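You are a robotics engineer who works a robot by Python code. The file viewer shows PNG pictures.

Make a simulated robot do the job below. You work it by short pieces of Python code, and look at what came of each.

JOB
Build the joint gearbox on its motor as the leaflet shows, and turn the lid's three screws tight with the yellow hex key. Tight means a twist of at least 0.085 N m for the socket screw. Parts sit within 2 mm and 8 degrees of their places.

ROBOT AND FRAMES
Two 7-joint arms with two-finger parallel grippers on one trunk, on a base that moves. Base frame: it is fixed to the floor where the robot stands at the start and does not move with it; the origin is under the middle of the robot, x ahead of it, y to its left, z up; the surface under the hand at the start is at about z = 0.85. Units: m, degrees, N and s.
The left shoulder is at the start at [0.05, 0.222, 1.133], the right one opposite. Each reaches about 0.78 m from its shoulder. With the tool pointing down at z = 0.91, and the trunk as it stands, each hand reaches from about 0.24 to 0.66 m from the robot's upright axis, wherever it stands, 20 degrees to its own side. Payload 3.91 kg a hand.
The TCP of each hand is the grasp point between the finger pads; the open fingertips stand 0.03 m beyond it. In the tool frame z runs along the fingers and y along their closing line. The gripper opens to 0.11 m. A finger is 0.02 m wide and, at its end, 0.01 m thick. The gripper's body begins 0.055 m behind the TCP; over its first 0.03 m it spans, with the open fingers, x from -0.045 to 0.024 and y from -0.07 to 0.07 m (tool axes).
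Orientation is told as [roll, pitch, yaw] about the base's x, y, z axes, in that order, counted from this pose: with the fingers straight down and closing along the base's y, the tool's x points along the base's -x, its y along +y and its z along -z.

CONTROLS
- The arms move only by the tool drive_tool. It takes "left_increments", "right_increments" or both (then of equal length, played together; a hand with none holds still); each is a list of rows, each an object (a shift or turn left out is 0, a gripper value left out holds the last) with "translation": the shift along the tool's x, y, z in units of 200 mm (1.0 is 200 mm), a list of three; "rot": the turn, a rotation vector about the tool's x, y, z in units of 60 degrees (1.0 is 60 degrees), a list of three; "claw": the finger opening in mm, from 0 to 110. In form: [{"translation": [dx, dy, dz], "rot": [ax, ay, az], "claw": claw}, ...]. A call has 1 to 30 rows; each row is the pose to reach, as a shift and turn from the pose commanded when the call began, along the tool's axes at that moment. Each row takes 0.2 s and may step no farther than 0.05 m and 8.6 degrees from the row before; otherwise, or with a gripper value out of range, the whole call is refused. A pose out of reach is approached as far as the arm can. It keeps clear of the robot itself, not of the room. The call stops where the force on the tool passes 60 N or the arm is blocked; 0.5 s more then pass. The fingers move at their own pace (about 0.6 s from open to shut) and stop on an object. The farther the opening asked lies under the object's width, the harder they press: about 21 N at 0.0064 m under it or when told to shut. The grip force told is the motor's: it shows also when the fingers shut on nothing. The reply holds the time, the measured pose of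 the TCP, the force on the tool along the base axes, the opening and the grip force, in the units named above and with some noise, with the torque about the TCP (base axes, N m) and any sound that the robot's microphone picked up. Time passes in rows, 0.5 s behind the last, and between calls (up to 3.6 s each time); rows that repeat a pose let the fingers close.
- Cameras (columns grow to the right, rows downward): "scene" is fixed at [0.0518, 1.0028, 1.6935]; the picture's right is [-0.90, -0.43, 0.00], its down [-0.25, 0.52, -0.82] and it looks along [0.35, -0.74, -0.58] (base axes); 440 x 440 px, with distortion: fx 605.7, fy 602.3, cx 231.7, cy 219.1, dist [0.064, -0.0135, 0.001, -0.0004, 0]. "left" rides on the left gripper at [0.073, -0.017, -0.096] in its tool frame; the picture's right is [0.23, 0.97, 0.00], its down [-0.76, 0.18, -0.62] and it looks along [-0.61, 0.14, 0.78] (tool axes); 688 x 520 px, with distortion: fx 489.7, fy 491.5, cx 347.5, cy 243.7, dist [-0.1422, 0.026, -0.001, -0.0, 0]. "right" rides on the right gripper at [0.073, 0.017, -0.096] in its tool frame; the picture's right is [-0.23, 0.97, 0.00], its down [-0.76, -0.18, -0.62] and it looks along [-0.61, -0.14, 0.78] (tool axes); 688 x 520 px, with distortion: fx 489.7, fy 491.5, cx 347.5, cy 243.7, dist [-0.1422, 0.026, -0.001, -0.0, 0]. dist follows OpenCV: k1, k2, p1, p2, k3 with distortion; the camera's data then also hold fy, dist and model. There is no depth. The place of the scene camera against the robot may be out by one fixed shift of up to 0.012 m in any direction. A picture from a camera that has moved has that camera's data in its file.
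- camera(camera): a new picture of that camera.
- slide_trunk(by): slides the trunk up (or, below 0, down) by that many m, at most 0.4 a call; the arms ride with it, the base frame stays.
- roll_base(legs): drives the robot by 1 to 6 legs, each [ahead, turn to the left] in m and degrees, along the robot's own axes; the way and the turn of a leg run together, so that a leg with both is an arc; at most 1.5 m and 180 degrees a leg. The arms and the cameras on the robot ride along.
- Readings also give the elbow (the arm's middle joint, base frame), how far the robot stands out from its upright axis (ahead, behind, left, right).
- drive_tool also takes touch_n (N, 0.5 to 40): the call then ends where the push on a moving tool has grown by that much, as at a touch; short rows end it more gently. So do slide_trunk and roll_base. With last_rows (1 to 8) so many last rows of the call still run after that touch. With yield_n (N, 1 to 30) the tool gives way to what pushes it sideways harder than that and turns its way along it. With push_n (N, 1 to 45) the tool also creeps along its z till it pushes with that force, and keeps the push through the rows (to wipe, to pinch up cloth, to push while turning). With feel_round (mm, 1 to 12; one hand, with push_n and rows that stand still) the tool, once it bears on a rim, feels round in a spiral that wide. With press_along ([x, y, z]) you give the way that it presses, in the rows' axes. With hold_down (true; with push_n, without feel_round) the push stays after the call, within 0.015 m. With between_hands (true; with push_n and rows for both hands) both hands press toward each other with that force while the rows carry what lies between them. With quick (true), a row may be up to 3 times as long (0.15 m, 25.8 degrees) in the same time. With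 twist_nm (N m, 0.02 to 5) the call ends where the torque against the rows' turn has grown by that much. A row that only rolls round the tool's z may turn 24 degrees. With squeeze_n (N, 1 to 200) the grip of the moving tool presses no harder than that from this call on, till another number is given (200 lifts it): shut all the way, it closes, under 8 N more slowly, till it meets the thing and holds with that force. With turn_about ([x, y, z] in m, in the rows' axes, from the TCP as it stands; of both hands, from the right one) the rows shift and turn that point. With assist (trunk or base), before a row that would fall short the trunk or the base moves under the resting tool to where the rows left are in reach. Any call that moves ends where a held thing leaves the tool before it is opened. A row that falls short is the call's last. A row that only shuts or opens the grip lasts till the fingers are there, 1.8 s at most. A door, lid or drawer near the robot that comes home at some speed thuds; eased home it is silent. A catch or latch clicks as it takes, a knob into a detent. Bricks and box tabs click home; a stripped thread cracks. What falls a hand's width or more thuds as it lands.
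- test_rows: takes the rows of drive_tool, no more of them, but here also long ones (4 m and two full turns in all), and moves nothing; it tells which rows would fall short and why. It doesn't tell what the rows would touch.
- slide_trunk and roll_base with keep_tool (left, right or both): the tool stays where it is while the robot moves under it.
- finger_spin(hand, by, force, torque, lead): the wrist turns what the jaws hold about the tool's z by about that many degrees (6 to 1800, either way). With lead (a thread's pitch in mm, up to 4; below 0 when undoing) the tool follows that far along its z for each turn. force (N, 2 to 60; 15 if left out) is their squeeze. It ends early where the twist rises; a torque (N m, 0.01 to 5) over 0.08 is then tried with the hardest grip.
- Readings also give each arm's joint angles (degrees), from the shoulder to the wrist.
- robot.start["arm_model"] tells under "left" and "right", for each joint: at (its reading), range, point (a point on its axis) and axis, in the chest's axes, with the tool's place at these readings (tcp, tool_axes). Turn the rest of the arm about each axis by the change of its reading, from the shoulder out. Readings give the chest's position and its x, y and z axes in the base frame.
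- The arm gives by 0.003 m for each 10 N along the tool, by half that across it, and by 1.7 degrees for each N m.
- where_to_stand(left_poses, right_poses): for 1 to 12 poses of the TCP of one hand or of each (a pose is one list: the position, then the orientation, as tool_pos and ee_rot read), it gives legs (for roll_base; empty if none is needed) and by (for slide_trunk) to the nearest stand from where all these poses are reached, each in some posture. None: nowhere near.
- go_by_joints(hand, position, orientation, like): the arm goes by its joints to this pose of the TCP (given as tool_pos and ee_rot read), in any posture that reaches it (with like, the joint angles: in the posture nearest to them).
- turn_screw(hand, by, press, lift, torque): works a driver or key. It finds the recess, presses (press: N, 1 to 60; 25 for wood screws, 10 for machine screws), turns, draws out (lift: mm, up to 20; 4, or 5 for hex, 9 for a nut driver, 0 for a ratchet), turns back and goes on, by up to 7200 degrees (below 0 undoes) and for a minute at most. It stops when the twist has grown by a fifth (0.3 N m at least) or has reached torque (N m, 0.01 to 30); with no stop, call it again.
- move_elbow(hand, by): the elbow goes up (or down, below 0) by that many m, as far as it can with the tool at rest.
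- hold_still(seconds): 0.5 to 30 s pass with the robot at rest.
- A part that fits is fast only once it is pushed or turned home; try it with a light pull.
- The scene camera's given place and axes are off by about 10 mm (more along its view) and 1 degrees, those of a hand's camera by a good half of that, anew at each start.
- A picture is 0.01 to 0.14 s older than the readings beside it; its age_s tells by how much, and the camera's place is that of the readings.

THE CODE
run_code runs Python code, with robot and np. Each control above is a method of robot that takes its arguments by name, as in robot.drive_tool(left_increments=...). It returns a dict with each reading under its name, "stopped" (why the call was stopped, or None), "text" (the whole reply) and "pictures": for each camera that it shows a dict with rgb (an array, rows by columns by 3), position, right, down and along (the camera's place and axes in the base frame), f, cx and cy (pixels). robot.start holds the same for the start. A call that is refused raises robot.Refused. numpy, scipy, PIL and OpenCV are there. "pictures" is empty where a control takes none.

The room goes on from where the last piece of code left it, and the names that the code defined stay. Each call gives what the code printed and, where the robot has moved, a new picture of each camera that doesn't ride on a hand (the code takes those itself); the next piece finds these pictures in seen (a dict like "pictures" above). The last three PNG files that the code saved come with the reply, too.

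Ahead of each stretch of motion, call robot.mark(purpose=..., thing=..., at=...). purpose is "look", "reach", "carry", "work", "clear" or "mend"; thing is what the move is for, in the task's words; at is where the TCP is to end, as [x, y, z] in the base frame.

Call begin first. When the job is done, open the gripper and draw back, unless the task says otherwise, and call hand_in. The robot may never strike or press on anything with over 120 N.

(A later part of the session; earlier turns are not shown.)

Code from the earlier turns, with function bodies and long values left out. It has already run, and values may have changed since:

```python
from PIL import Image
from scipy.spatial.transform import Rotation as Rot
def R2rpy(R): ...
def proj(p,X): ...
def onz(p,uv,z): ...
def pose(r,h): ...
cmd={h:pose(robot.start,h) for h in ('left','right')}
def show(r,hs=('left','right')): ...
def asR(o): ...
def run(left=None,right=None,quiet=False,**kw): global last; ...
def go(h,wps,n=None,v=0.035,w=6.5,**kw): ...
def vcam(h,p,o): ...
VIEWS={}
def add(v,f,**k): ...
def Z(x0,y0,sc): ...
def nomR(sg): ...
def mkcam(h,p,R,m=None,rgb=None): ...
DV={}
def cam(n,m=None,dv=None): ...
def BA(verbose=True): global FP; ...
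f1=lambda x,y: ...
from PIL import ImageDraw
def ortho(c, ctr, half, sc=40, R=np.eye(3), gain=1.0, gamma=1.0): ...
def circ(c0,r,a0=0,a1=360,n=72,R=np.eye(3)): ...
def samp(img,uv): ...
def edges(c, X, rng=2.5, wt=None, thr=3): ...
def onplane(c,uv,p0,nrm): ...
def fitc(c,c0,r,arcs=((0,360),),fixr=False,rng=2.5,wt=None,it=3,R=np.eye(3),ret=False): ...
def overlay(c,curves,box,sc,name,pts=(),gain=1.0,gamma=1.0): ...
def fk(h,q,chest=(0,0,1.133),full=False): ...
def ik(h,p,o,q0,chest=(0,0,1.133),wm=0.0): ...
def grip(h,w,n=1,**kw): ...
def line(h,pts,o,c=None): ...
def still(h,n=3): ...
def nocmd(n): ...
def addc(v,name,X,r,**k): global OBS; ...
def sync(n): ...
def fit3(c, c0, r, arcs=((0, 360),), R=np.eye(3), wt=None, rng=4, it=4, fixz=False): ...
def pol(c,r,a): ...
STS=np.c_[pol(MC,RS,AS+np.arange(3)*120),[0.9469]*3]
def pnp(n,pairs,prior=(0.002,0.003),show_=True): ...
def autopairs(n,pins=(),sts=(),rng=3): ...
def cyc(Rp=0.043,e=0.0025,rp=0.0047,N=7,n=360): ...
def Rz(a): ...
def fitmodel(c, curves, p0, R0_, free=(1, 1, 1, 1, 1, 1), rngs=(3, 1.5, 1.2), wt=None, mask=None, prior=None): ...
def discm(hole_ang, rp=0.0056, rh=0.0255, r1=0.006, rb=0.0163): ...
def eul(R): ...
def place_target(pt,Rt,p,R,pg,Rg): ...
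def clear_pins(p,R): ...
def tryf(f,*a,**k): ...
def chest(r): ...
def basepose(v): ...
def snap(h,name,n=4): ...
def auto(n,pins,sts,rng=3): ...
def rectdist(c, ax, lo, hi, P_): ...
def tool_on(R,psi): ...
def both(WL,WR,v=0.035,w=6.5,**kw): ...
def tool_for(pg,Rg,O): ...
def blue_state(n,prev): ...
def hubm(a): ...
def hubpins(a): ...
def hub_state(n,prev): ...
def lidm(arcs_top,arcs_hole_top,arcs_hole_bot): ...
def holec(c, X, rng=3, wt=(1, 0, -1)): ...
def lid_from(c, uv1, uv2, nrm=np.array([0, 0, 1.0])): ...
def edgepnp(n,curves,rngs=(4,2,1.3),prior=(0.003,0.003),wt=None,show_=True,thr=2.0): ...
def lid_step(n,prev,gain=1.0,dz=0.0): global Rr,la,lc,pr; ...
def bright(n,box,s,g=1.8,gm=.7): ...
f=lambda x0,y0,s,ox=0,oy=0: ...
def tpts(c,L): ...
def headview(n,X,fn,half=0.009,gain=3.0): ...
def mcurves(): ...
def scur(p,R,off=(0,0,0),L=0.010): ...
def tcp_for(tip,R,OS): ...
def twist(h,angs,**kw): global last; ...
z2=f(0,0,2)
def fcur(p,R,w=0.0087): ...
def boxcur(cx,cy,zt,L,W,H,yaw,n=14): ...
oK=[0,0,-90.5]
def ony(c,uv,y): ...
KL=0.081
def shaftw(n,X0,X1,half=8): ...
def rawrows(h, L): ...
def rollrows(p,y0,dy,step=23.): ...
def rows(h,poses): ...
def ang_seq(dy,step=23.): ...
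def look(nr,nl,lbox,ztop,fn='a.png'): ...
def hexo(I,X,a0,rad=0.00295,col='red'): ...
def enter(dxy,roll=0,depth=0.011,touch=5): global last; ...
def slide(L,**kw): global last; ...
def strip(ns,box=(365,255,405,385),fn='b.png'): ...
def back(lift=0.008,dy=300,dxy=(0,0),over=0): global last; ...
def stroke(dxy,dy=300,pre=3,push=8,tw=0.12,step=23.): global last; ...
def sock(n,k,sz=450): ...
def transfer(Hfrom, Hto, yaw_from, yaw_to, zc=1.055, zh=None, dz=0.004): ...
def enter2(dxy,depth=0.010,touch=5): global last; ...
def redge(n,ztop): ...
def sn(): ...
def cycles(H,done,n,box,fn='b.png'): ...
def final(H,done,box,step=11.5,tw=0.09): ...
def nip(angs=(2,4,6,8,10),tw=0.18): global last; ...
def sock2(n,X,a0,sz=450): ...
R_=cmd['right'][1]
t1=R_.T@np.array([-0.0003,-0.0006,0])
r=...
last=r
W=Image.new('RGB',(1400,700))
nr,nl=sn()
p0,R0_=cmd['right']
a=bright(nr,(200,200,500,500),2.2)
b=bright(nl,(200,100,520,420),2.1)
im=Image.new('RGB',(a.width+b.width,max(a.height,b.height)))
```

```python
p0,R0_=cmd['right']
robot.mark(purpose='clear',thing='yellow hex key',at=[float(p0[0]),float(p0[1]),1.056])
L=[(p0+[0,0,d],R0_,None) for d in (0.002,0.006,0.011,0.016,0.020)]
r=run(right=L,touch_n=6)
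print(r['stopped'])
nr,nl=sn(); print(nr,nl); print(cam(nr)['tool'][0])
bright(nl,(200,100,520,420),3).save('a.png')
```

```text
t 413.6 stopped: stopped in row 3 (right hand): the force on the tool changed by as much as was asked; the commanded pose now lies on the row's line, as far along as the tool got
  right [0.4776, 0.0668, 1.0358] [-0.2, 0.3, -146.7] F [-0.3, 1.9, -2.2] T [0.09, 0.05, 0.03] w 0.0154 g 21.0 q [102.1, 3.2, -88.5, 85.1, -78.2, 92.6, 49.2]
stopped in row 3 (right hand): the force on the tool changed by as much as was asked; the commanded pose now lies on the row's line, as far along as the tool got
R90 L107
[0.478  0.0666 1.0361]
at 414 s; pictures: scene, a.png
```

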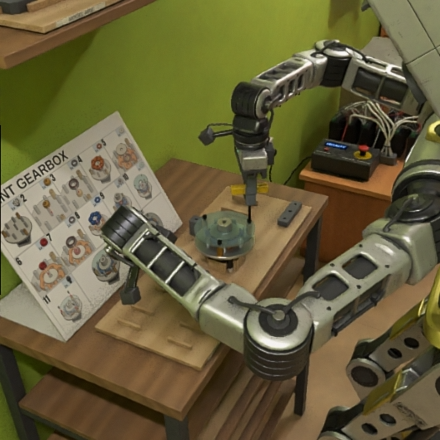

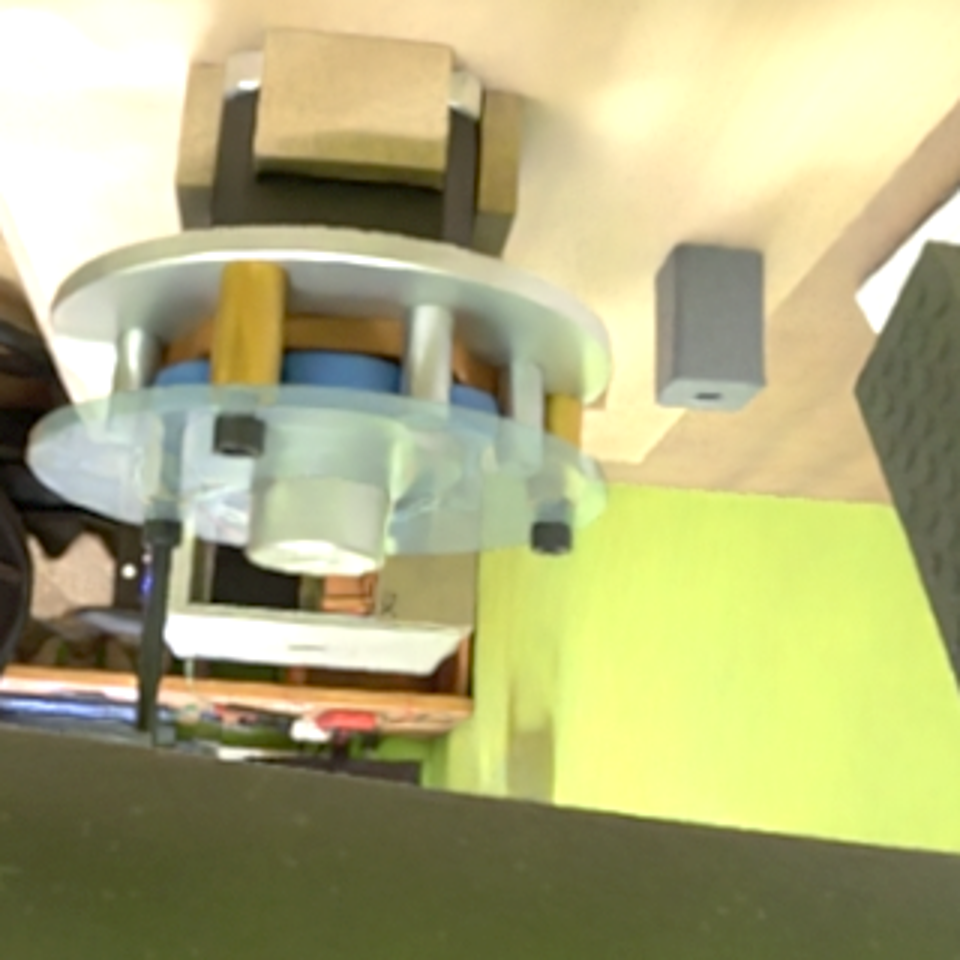

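```python
print(last['text'])
# has the work moved?
import cv2
A=cv2.cvtColor(VIEWS['L106']['rgb'],cv2.COLOR_RGB2GRAY).astype(np.float32); B=cv2.cvtColor(VIEWS['L107']['rgb'],cv2.COLOR_RGB2GRAY).astype(np.float32)
for nm,(x0,y0,x1,y1) in dict(holder=(410,175,465,245),motor=(250,105,380,180),lid=(205,215,410,300),bg=(380,260,480,360)).items():
    print(nm,cv2.phaseCorrelate(A[y0:y1,x0:x1].copy(),B[y0:y1,x0:x1].copy(),cv2.createHanningWindow((x1-x0,y1-y0),cv2.CV_32F)))
```

```text
time_s: 413.6
left_tool_pos: [0.5248, 0.3066, 0.9951]
left_ee_rot: [5.1, -34.8, -98.7]
left_force: [-0.7, 0.7, -0.5]
left_torque: [0.0, 0.01, 0.06]
left_width: 0.0995
left_grasp_force: 0.0
left_joint angles: [71.8, 68.8, -64.9, 90.4, 116.3, -85.5, -76.4]
left_elbow: [0.2485, 0.4936, 1.111]
right_tool_pos: [0.4776, 0.0668, 1.0358]
right_ee_rot: [-0.2, 0.3, -146.7]
right_force: [-0.3, 1.9, -2.2]
right_torque: [0.09, 0.05, 0.03]
right_width: 0.0154
right_grasp_force: 21.0
right_joint angles: [102.1, 3.2, -88.5, 85.1, -78.2, 92.6, 49.2]
right_elbow: [0.4173, -0.2189, 1.2071]
right joints allow a turn about the tool's z of: [160.0, -220.0]
trunk travel left (down, up): [-0.385, 0.098]
robot x, y, heading: [0.0786, 0.0012, 0.1]
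stands out: [0.512, 0.293, 0.555, 0.293]
chest position: [0.0789, 0.0005, 1.1432]
chest axes: [[1.0, 0.0014, -0.0001], [-0.0014, 1.0, -0.0002], [0.0001, 0.0002, 1.0]]
stopped in row 3 (right hand): the force on the tool changed by as much as was asked; the commanded pose now lies on the row's line, as far along as the tool got
holder ((-0.16167126238546814, 0.049103258031117036), 0.9519666413466136)
motor ((-0.14675978005509194, 0.71573257081495), 0.8789959991831838)
lid ((-0.7364680566711854, 0.04019124112163297), 0.8874512299588678)
bg ((-0.3618295503571787, -0.24899215559693033), 0.8717916667938233)
at 414 s; pictures: none, as the robot has not moved
```

```python
Fs=[];Ts=[];Ps=[]
for i in range(12):
    r=robot.camera(camera='right')
    if 'right_force' in r: Fs.append(r['right_force']); Ts.append(r['right_torque']); Ps.append(r['right_tool_pos']+r['right_ee_rot'])
print(r['text'][:300])
if Fs: print(np.mean(Fs,0),np.std(Fs,0),np.mean(Ts,0),np.std(Ts,0),np.mean(Ps,0))
print(cmd['right'][0],R2rpy(cmd['right'][1]))
```

```text
taken
[0.4776 0.0668 1.0358] [  -0.2    0.3 -146.7]
at 414 s; pictures: none, as the robot has not moved
```

```python
r=robot.hold_still(seconds=1.0); last=r
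print([l for l in r['text'].split('\n') if l.startswith('right') or 'mean' in l])
```

```text
['left_mean force: [0.07, 0.04, 0.14]', 'right_tool_pos: [0.4776, 0.0669, 1.0358]', 'right_ee_rot: [-0.2, 0.3, -146.7]', 'right_force: [-0.2, 1.2, -1.1]', 'right_mean force: [-0.49, 1.36, -1.19]', 'right_torque: [0.08, 0.06, 0.0]', 'right_width: 0.0154', 'right_grasp_force: 21.2', 'right_joint angles: [102.1, 3.1, -88.5, 85.1, -78.2, 92.7, 49.2]', 'right_elbow: [0.4173, -0.2189, 1.2071]']
at 415 s; pictures: scene
```

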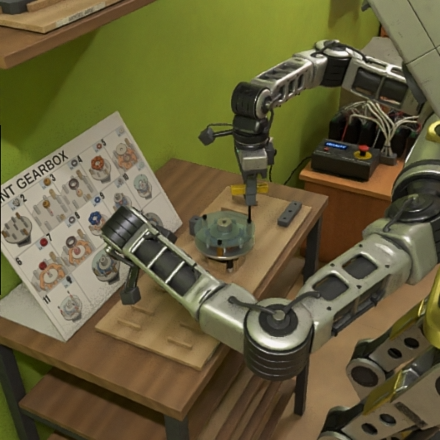

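```python
p0,R0_=cmd['right']
o=R2rpy(R0_)
d=np.array([-0.0002,0.0006,0])
robot.mark(purpose='clear',thing='yellow hex key',at=[float(p0[0]),float(p0[1]),1.056])
def Rz(a): return Rot.from_euler('z',a,degrees=True).as_matrix()
L=[(p0+d+[0,0,dz],Rz(a)@R0_,None) for dz,a in ((0,1.5),(0.001,2.5),(0.003,2.0),(0.006,2.5),(0.010,2.5),(0.015,2.5),(0.020,2.5))]
r=run(right=L,touch_n=6)
nr,nl=sn(); print(nr,nl); print(cam(nr)['tool'][0])
bright(nl,(200,100,520,420),3).save('a.png')
```

```text
t 416.4 stopped: None
  right [0.4779, 0.066, 1.0576] [0.1, 0.4, -144.2] F [0.3, 0.1, 0.1] T [0.0, 0.02, 0.01] w 0.0154 g 21.1 q [104.0, 2.5, -87.0, 83.5, -76.7, 95.0, 46.3]
R91 L108
[0.4775 0.0671 1.0566]
at 416 s; pictures: scene, a.png
```

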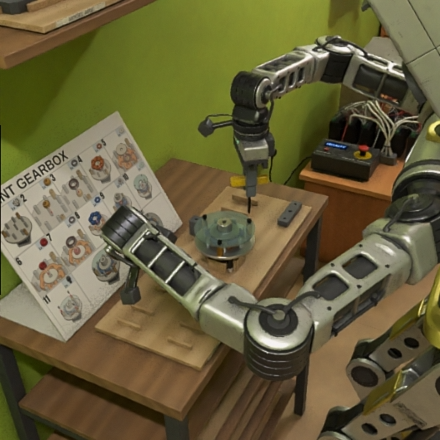

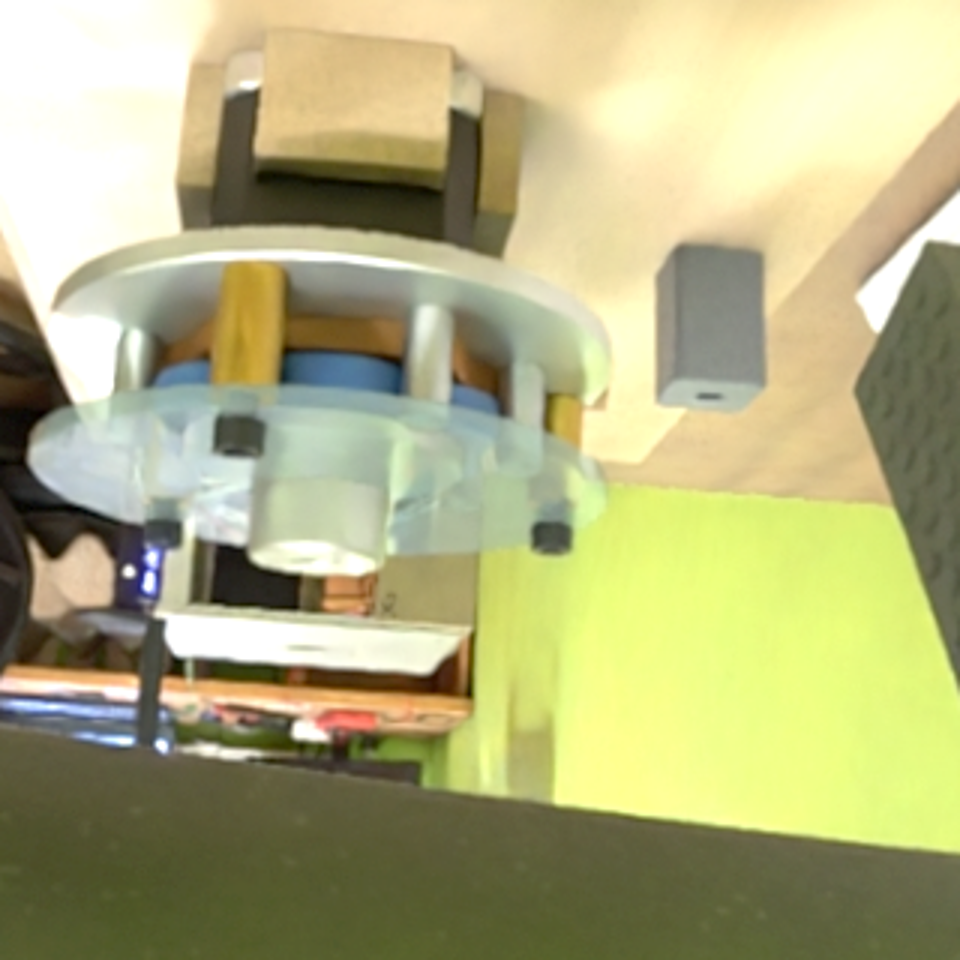

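```python
HH=np.array([0.6207,0.0405,0.9005])
tgt=[HH[0],HH[1],0.988]
robot.mark(purpose='carry',thing='yellow hex key',at=[float(HH[0]),float(HH[1]),0.942])
r=go('right',[((0.535,0.054,1.058),[0,0,-124],None),((0.600,0.043,1.046),[0,0,-101],None),((HH[0],HH[1],1.012),[0,0,-92],None),(tgt,oK,None)],v=0.025)
nr,nl=sn(); print(nr,nl); c=cam(nr); print(c['tool'][0],R2rpy(c['tool'][1]))
tip=c['tool'][0]+c['tool'][1][:,2]*KL; print('tip',tip, proj(cam(nl),[tip,HH]))
bright(nl,(395,175,485,285),9).save('a.png')
bright(nr,(0,0,688,520),1.5,1.3,0.8).save('b.png')
```

```text
t 419.1 stopped: None
  right [0.6221, 0.0387, 0.9897] [0.3, -0.3, -90.5] F [0.5, -0.5, -0.8] T [0.01, 0.02, 0.0] w 0.0154 g 20.6 q [94.6, -6.5, -90.9, 43.4, -86.2, 92.3, -39.4]
R92 L109
[0.6221 0.0393 0.9896] [  0.3225  -0.2477 -90.4686]
tip [0.6225 0.0389 0.9086] [[438.643  241.5518]
 [437.0316 231.4841]]
at 419 s; pictures: scene, a.png, b.png
```

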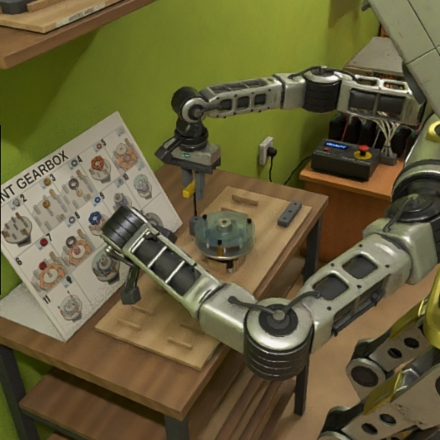

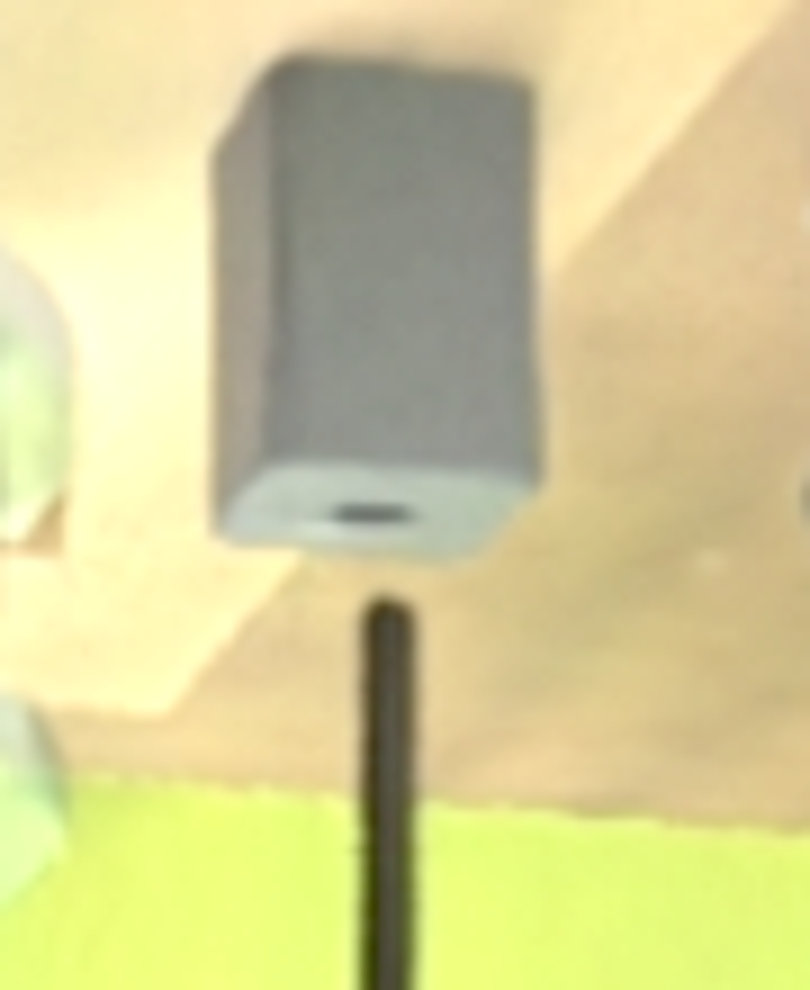

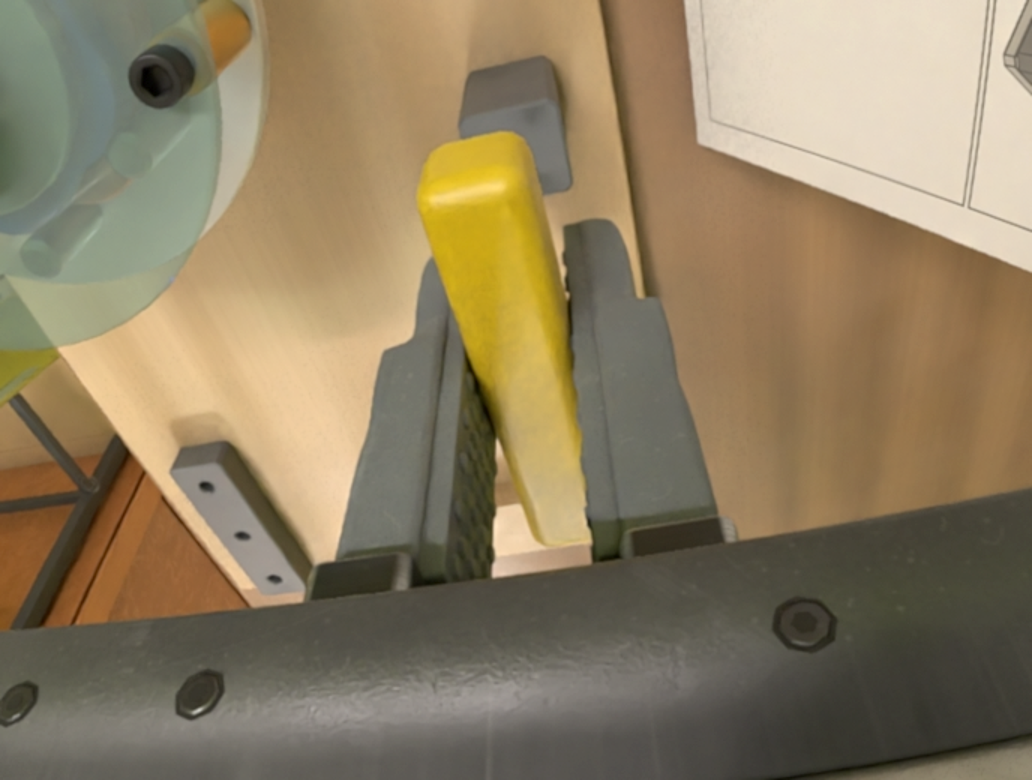

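```python
bright('R92',(290,25,400,140),8,1.5,0.8).save('a.png')
bright('R92',(75,18,140,83),12,2.5,0.7).save('b.png')
c=cam('R92'); print(proj(c,[HH,[0.5698,0.0926,0.957]]))
```

```text
[[345.5104 101.8827]
 [109.6816  52.7109]]
at 419 s; pictures: a.png, b.png
```

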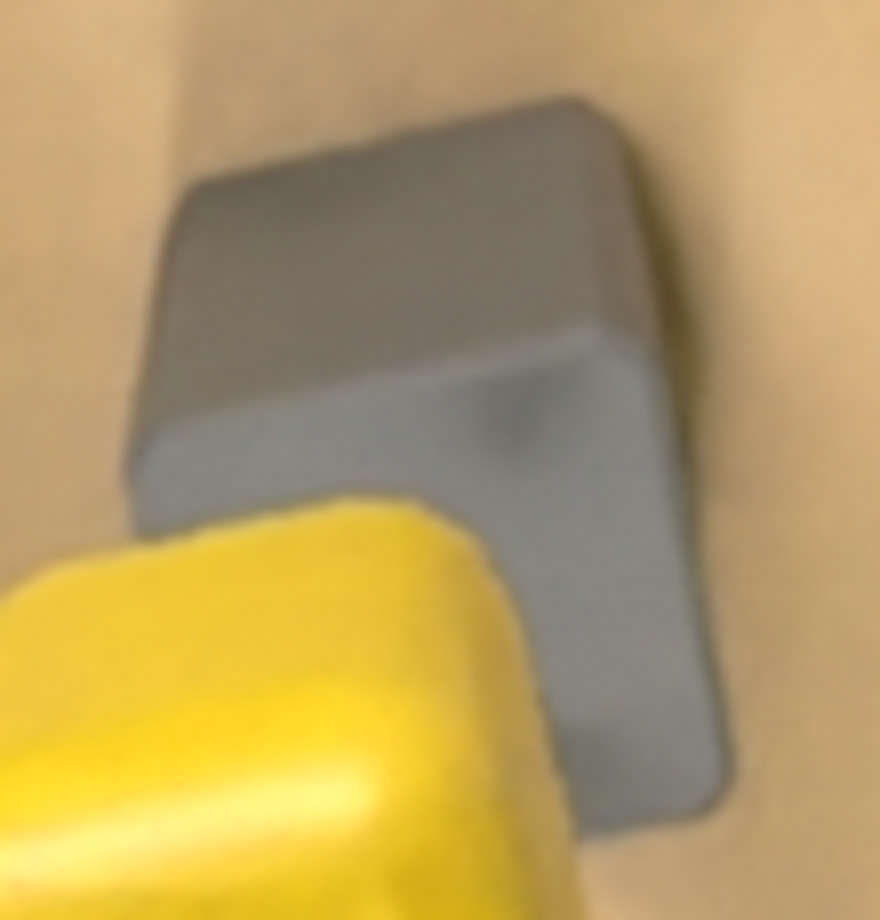

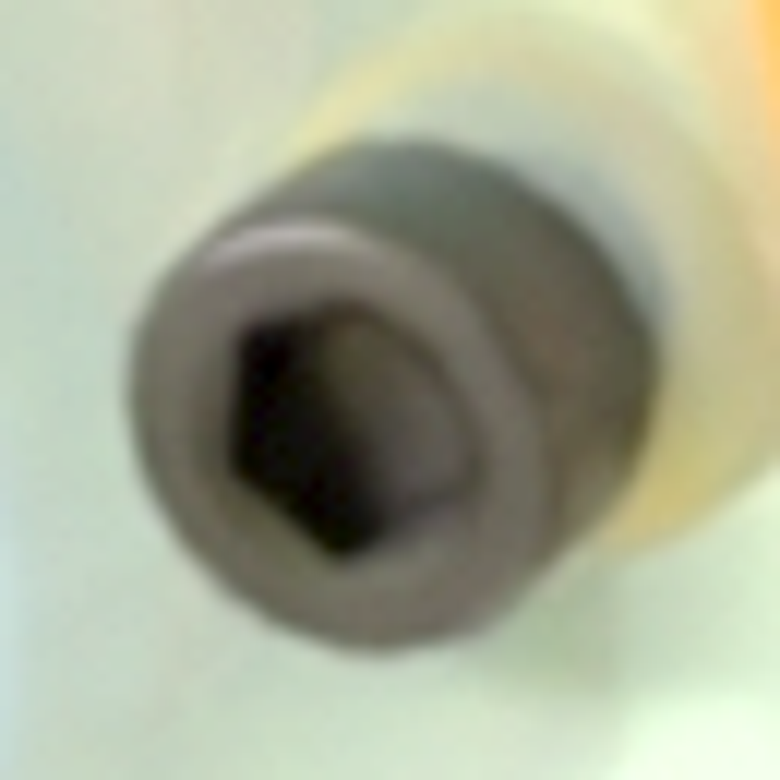

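```python
c=cam('R92')
def px(x0,y0,s,pts): return np.array([[x0+u/s-0.5,y0+v/s-0.5] for u,v in pts])
near=onz(c,px(290,25,8,[(200,415),(380,372),(560,332)]),0.9005); right=onz(c,px(290,25,8,[(655,400),(690,580),(727,760)]),0.9005); far=onz(c,px(290,25,8,[(590,836),(680,822)]),0.9005); left=onz(c,px(290,25,8,[(125,480),(134,530)]),0.9005)
print(near,right,far,left,sep='\n')
hx=onz(c,px(75,18,12,[(240,325),(230,465),(345,560),(472,500),(465,375),(350,295)]),0.957); m=hx.mean(0); print(m)
print([round(np.degrees(np.arctan2(*(h-m)[[1,0]]))%60,1) for h in hx], np.linalg.norm(hx-m,axis=1))
I=ortho(c,np.r_[m[:2],0.957],0.0075,40,gain=2.5,gamma=0.8); I.save('b.png')
I=ortho(c,HH,0.02,20,gain=1.5,gamma=0.8); d=ImageDraw.Draw(I)
tip=c['tool'][0]+c['tool'][1][:,2]*KL
for X,col in ((HH,'red'),(np.r_[tip[:2],0.9005],'blue')):
    u,v=I.to(X); d.ellipse([u-4,v-4,u+4,v+4],fill=col)
I.save('a.png')
```

```text
[[0.6117 0.0533 0.9005]
 [0.6205 0.0533 0.9005]
 [0.6292 0.0531 0.9005]]
[[0.6328 0.0489 0.9005]
 [0.6326 0.0397 0.9005]
 [0.6325 0.03   0.9005]]
[[0.6249 0.0275 0.9005]
 [0.6295 0.0272 0.9005]]
[[0.6074 0.0511 0.9005]
 [0.6071 0.0486 0.9005]]
[0.5682 0.0931 0.957 ]
[np.float64(57.7), np.float64(1.3), np.float64(59.1), np.float64(7.3), np.float64(2.7), np.float64(1.4)] [0.003  0.0032 0.0032 0.003  0.003  0.0028]
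at 419 s; pictures: b.png, a.png
```

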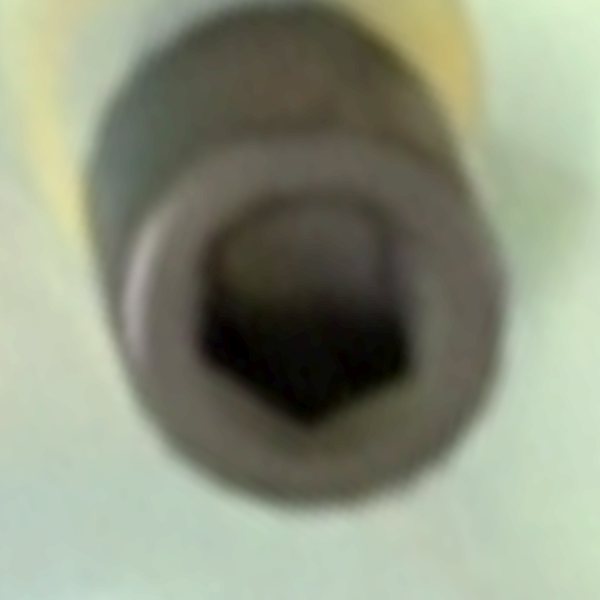

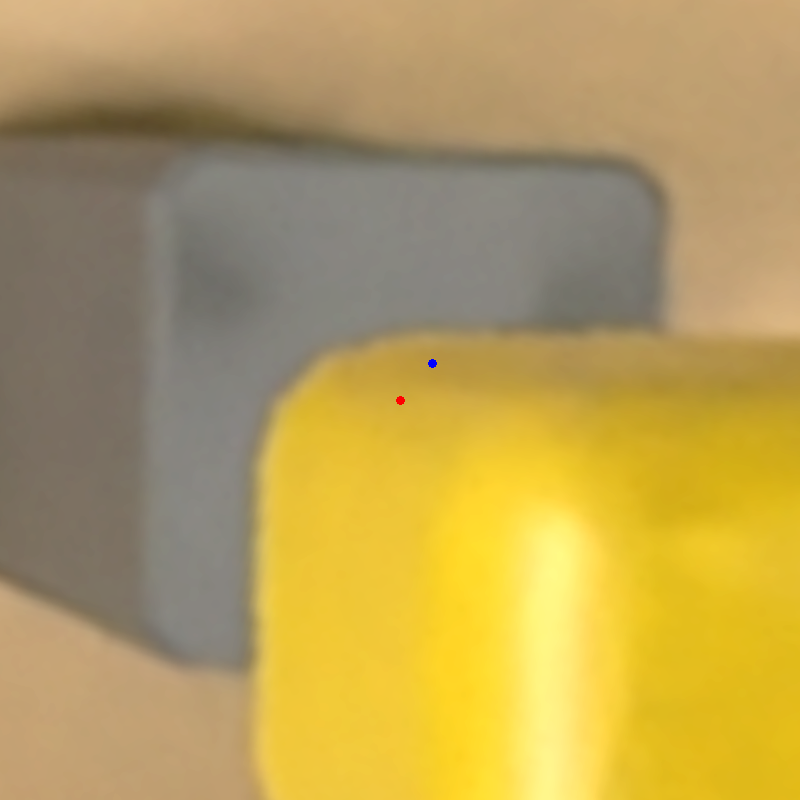

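```python
for n,p in VIEWS.items():
    if n[0]=='R' and n[1:].isdigit() and int(n[1:])>=55:
        c_=cam(n); t=c_['tool']; 
        u=proj(c_,[[0.5705,0.0935,0.957],[0.503,0.160,0.957],[0.479,0.067,0.957]])
        print(n,t[0].round(4),R2rpy(t[1]).round(1),'q7',p['q'][6],'C',u[0].round(0),'A',u[1].round(0),'B',u[2].round(0))
```

```text
R55 [0.5729 0.0947 1.0436] [-0.  -0.  23.8] q7 -143.9 C [349. 101.] A [579. -43.] B [ 319. -196.]
R56 [0.5709 0.0941 1.039 ] [   0.3    0.3 -131.8] q7 12.2 C [351. 115.] A [125. 158.] B [288. 288.]
R57 [0.5705 0.0946 1.0357] [-0.4  0.1 84.3] q7 155.5 C [352. 113.] A [549. 206.] B [591. -36.]
R58 [0.5714 0.0949 1.0364] [-0.2  0.1 72.3] q7 167.3 C [352. 111.] A [575. 166.] B [562. -91.]
R59 [0.5053 0.1601 1.0453] [ 0.1 -0.2 21.7] q7 -129.5 C [187. 219.] A [351.  99.] B [106.   6.]
R60 [0.5029 0.162  1.0435] [ 0.  -0.3 21.6] q7 -128.8 C [183. 225.] A [346. 106.] B [99. 14.]
R61 [0.5034 0.1603 1.0399] [ 0.1 -0.3 21.5] q7 -128.7 C [184. 230.] A [350. 109.] B [99. 17.]
R62 [0.5035 0.1618 1.0395] [ 0.1  0.  85.9] q7 165.1 C [107.  -5.] A [351. 107.] B [ 335. -200.]
R63 [0.5051 0.1605 1.0459] [-0.1  0.  25.5] q7 -133.6 C [178. 210.] A [351. 100.] B [111. -10.]
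R64 [0.5033 0.161  1.0388] [ 0.   0.3 85.7] q7 165.1 C [108.  -1.] A [352. 111.] B [ 335. -195.]
R65 [0.5027 0.1601 1.0465] [-0.1  0.1 25.7] q7 -133.6 C [178. 213.] A [351. 105.] B [113.  -4.]
R66 [0.5042 0.1608 1.0381] [-0.2 -0.2 85.8] q7 165.4 C [109.  -4.] A [354. 109.] B [ 339. -200.]
R67 [0.5028 0.1599 1.0439] [-0.  -0.2 25.7] q7 -132.8 C [177. 216.] A [351. 107.] B [109.  -3.]
R68 [0.5026 0.1608 1.0361] [-0.3 -0.  85.7] q7 165.5 C [104.   0.] A [351. 113.] B [ 334. -197.]
R69 [0.5034 0.1606 1.0436] [-0.  -0.1 25.6] q7 -133.1 C [176. 215.] A [350. 106.] B [107.  -4.]
R70 [0.5033 0.1608 1.0369] [-0.2 -0.3 85.5] q7 165.7 C [105.  -1.] A [352. 111.] B [ 334. -199.]
R71 [0.5039 0.1609 1.0434] [-0.   0.2 25.5] q7 -133.4 C [175. 216.] A [350. 106.] B [107.  -4.]
R72 [0.5043 0.1611 1.0358] [  -0.    -0.2 -120.8] q7 12.6 C [592. 126.] A [351. 119.] B [448. 281.]
R73 [0.5039 0.1606 1.0363] [  -0.     0.4 -166.2] q7 58.3 C [566. -71.] A [353. 118.] B [574. 178.]
R74 [0.4795 0.0684 1.0497] [-0.2 -0.  63.8] q7 -161.0 C [241. 251.] A [430. 264.] B [350.  97.]
R75 [0.478  0.0674 1.0411] [-0.2 -0.1 63.7] q7 -160.3 C [238. 265.] A [431. 278.] B [349. 110.]
R76 [0.4775 0.0673 1.0394] [ -0.5   0.3 100. ] q7 161.4 C [140. 183.] A [311. 291.] B [349. 112.]
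R77 [0.4792 0.0673 1.0462] [ 0.2  0.  40. ] q7 -137.2 C [315. 280.] A [501. 233.] B [350. 104.]
R78 [0.4781 0.0664 1.0392] [-0.2 -0.3 99.9] q7 161.1 C [140. 184.] A [312. 290.] B [349. 112.]
R79 [0.4789 0.0678 1.0468] [ 0.2 -0.1 39.7] q7 -136.9 C [314. 280.] A [500. 231.] B [348. 103.]
R80 [0.4772 0.0667 1.037 ] [-0.3  0.1 99.9] q7 162.0 C [137. 188.] A [310. 295.] B [348. 115.]
R81 [0.4782 0.0675 1.0447] [ 0.  -0.1 39.6] q7 -136.6 C [315. 283.] A [502. 235.] B [349. 107.]
R82 [0.4776 0.0675 1.0376] [-0.1  0.2 99.7] q7 160.4 C [138. 187.] A [311. 293.] B [348. 113.]
R83 [0.4772 0.0681 1.0439] [-0.3  0.1 39.7] q7 -136.4 C [314. 285.] A [501. 238.] B [348. 110.]
R84 [0.4773 0.0681 1.0366] [ -0.4   0.  100. ] q7 161.6 C [137. 185.] A [310. 293.] B [348. 112.]
R85 [0.4781 0.0677 1.0429] [ 0.1 -0.1 39.8] q7 -136.5 C [314. 286.] A [502. 238.] B [348. 109.]
R86 [0.478  0.0664 1.0358] [   0.3    0.3 -110.8] q7 13.6 C [ 551. -101.] A [ 242. -173.] B [352. 114.]
R87 [0.4777 0.0667 1.0351] [   0.     0.3 -149.8] q7 52.1 C [ 358. -195.] A [105. -22.] B [352. 114.]
R88 [0.4785 0.0662 1.0358] [  -0.3    0.5 -146.8] q7 49.3 C [ 375. -191.] A [112. -34.] B [351. 115.]
R89 [0.4785 0.0662 1.0358] [  -0.3    0.5 -146.8] q7 49.3 C [ 375. -191.] A [112. -34.] B [351. 115.]
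R90 [0.478  0.0666 1.0361] [  -0.2    0.4 -146.6] q7 49.2 C [ 378. -193.] A [113. -36.] B [352. 113.]
R91 [0.4775 0.0671 1.0566] [   0.1    0.4 -144.2] q7 46.3 C [ 388. -183.] A [140. -55.] B [353.  93.]
R92 [0.6221 0.0393 0.9896] [  0.3  -0.2 -90.5] q7 -39.4 C [110.  49.] A [-301. -159.] B [-74. 205.]
at 419 s; pictures: none, as the robot has not moved
```

```python
ims=[]
for n,X in (('R59',[0.5721,0.0936,0.957]),('R60',[0.5721,0.0936,0.957]),('R63',[0.5721,0.0936,0.957]),('R69',[0.5721,0.0936,0.957]),('R72',[0.5721,0.0936,0.957]),('R76',[0.5698,0.0926,0.957]),('R84',[0.5698,0.0926,0.957]),('R92',[0.5682,0.0931,0.957])):
    I=sock2(n,np.array(X),0,sz=380)
    if I is not None: ims.append(I)
W=Image.new('RGB',(380*4,380*2))
for i,I in enumerate(ims): W.paste(I,(380*(i%4),380*(i//4)))
W.save('a.png')
ims=[]
for n,X in (('R74',[0.5017,0.159,0.957]),('R77',[0.5017,0.159,0.957]),('R81',[0.5017,0.159,0.957]),('R85',[0.5017,0.159,0.957])):
    I=sock2(n,np.array(X),0,sz=380)
    if I is not None: ims.append(I)
W=Image.new('RGB',(380*4,380))
for i,I in enumerate(ims): W.paste(I,(380*(i%4),380*(i//4)))
W.save('b.png')
```

```text
at 419 s; pictures: a.png, b.png
```

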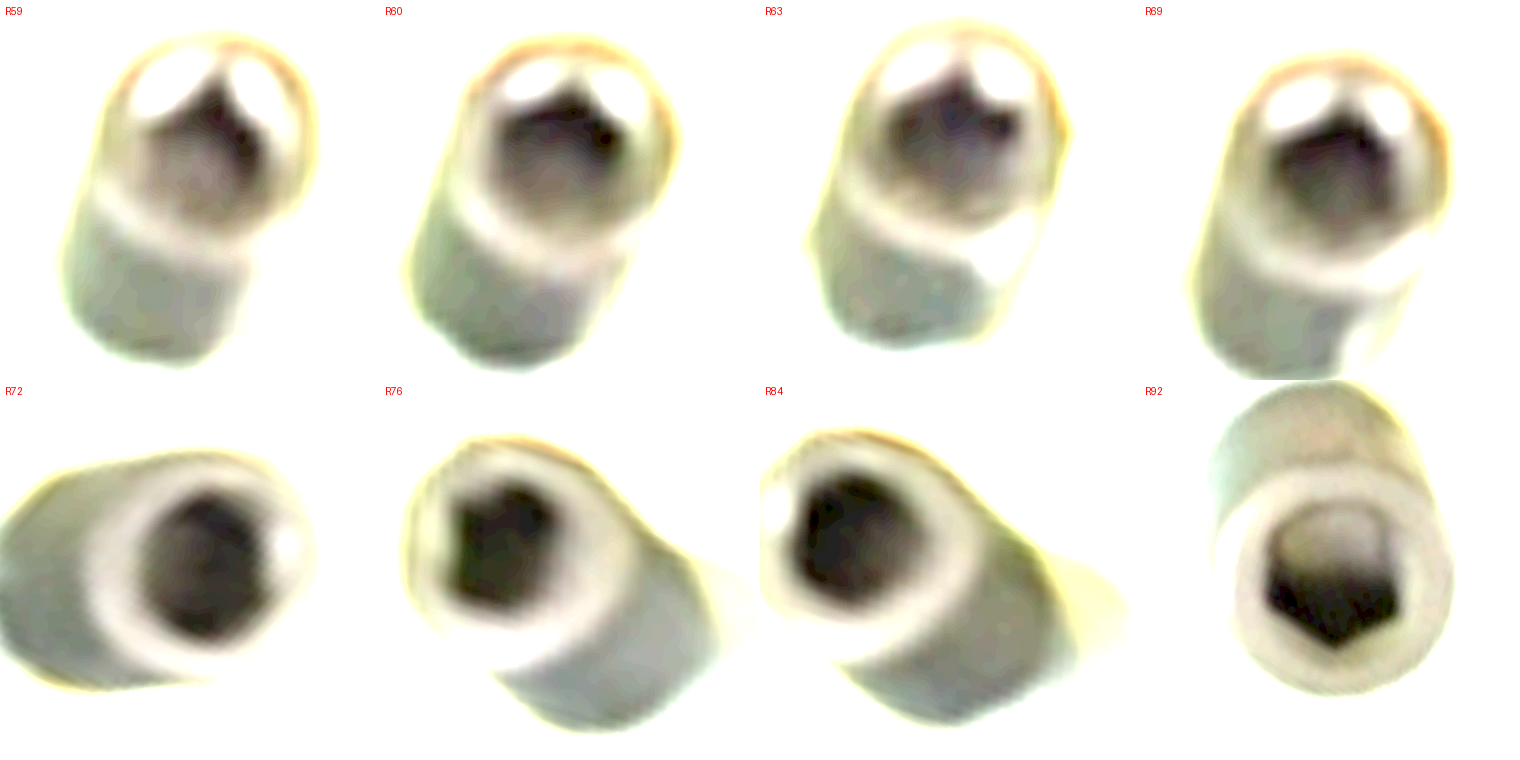

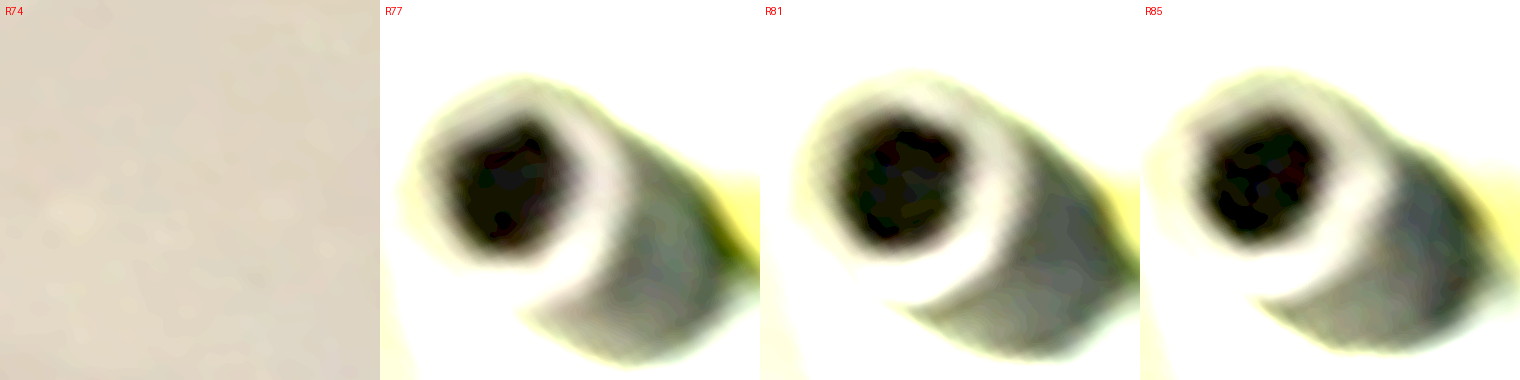

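```python
Cx=np.array([0.5692,0.0931])
robot.mark(purpose='mend',thing="the lid's far screw",at=[float(Cx[0]),float(Cx[1]),1.036])
print(cmd['right'][0])
r=go('right',[((0.616,0.046,1.026),oK,None),((0.594,0.069,1.051),oK,None),((Cx[0]+0.001,Cx[1]-0.001,1.050),oK,None),((Cx[0],Cx[1],1.042),oK,None)],v=0.022)
nr,nl=sn(); print(nr,nl); c=cam(nr); print(c['tool'][0],R2rpy(c['tool'][1]))
tip=c['tool'][0]+c['tool'][1][:,2]*KL; print('tip',tip, proj(cam(nl),[tip,np.r_[Cx,0.957]]))
bright(nl,(355,255,415,325),14).save('a.png')
bright(nr,(150,0,500,260),3,1.5,0.8).save('b.png')
```

```text
[0.6207 0.0405 0.988 ]
t 421.1 stopped: None
  right [0.5697, 0.0926, 1.0421] [0.3, -0.2, -90.5] F [0.7, -0.3, -0.2] T [0.03, 0.0, 0.0] w 0.0154 g 21.6 q [100.3, -10.5, -87.7, 49.8, -82.9, 96.9, -28.4]
R93 L110
[0.5698 0.0927 1.0424] [  0.2918  -0.184  -90.4654]
tip [0.5702 0.0925 0.9614] [[384.5438 287.3164]
 [383.5127 280.725 ]]
at 421 s; pictures: scene, a.png, b.png
```

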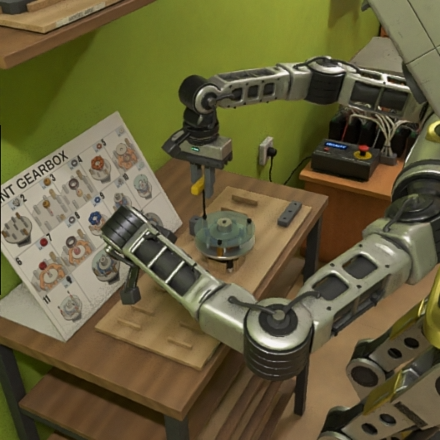

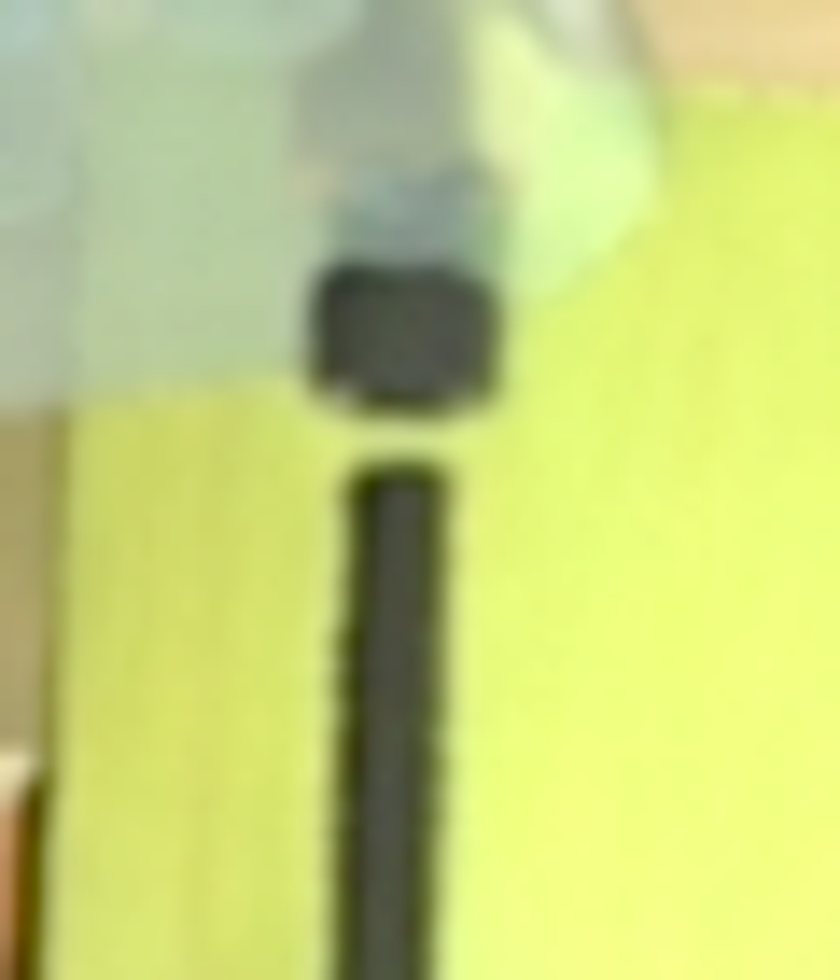

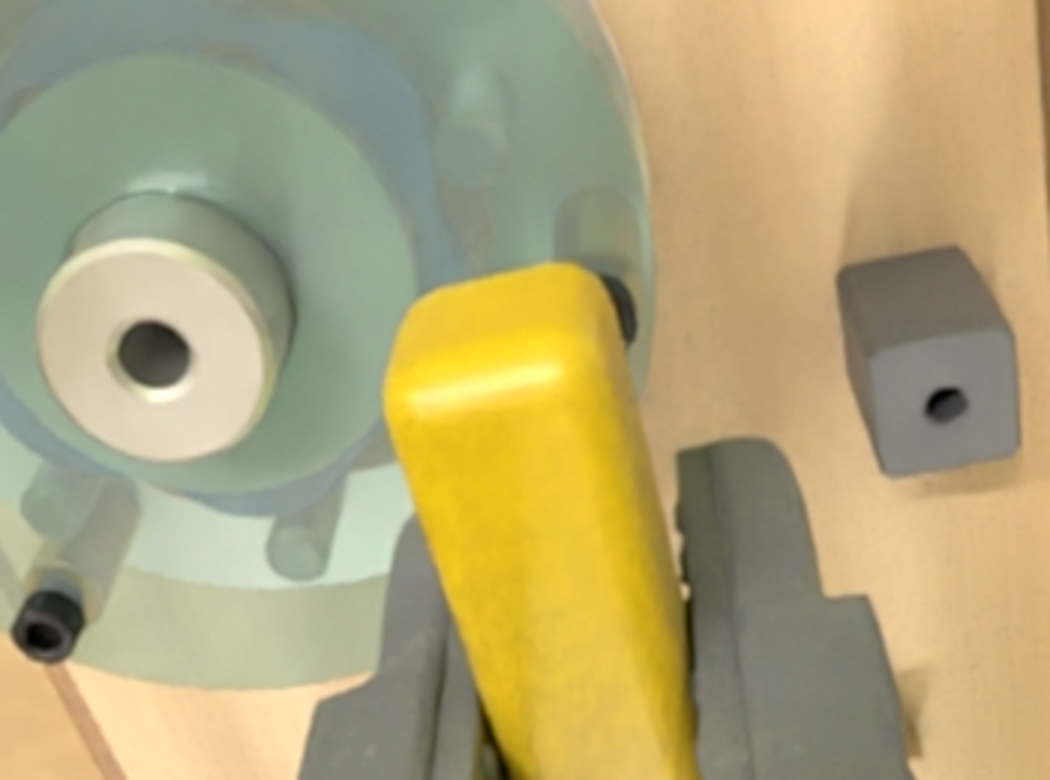

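```python
c=cam('R93')
hole=onz(c,px(150,0,3,[(945,403)]),0.9005); boss=onz(c,px(150,0,3,[(152,352)]),0.9672); Bh=onz(c,px(150,0,3,[(42,634)]),0.957)
print('hole',hole,'boss',boss,'B',Bh)
print('C by holder',hole[:2]+[-0.0517,0.0528],'C by B',Bh[:2]+np.array(STS[0][:2])-np.array(STS[2][:2]))
I=ortho(c,np.r_[Cx,0.954],0.012,30,gain=1.8,gamma=.8); d=ImageDraw.Draw(I)
tip=c['tool'][0]+c['tool'][1][:,2]*KL
for z in (0.951,0.957):
    pts=[I.to(onz(c,proj(c,[tip[0]+0.005*np.cos(a),tip[1]+0.005*np.sin(a),z]),0.954)) for a in np.linspace(0,2*np.pi,50)]
    d.line([tuple(p) for p in pts],fill='red')
I.save('a.png')
ortho(c,Bh,0.0075,40,gain=3,gamma=0.8).save('b.png')
print([ (n,(cam(n)['tool'][0]).round(4)) for n in ('R56','R57','R58')])
```

```text
hole [0.6204 0.041  0.9005] boss [0.5161 0.1075 0.9672] B [0.477  0.0663 0.957 ]
C by holder [0.5687 0.0938] C by B [0.5688 0.0919]
[('R56', array([0.5709, 0.0941, 1.039 ])), ('R57', array([0.5705, 0.0946, 1.0357])), ('R58', array([0.5714, 0.0949, 1.0364]))]
at 421 s; pictures: a.png, b.png
```

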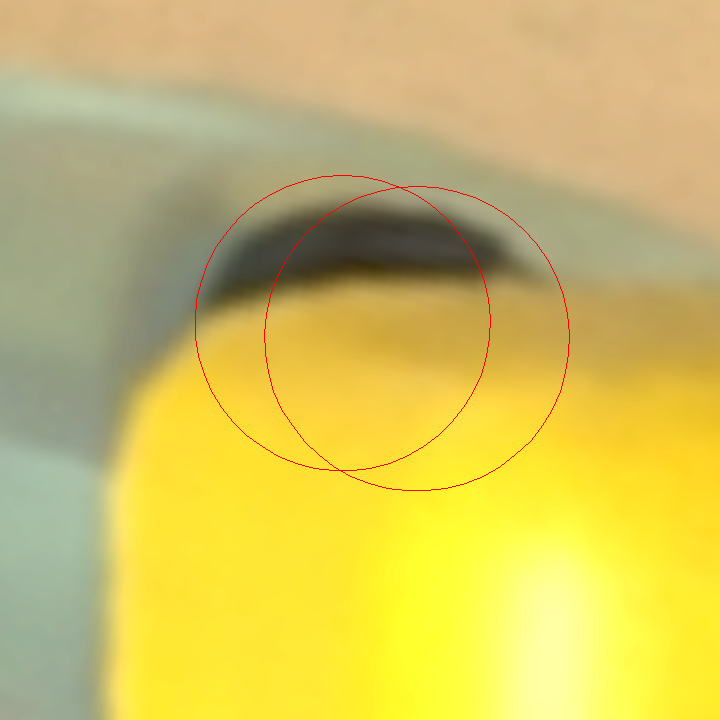

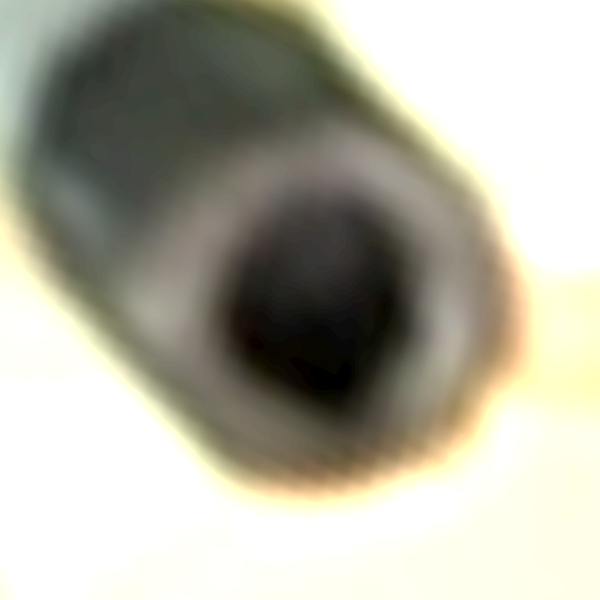

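```python
r=enter2((-0.0001,0.0002),depth=0.011,touch=5)
nr,nl=sn(); print(nr,nl); c=cam(nr); print(c['tool'][0],R2rpy(c['tool'][1]))
bright(nl,(355,255,415,325),14).save('a.png')
```

```text
t 422.8 stopped: stopped in row 5 (right hand): the force on the tool changed by as much as was asked; the commanded pose now lies on the row's line, as far along as the tool got
  right [0.568, 0.0926, 1.0357] [0.2, -0.1, -90.5] F [0.2, 0.9, -0.2] T [0.04, 0.0, -0.01] w 0.0154 g 21.1 q [99.6, -10.4, -88.0, 50.3, -83.2, 96.2, -28.1]
R94 L111
[0.5685 0.093  1.0358] [  0.2493  -0.0838 -90.4592]
at 423 s; pictures: scene, a.png
```

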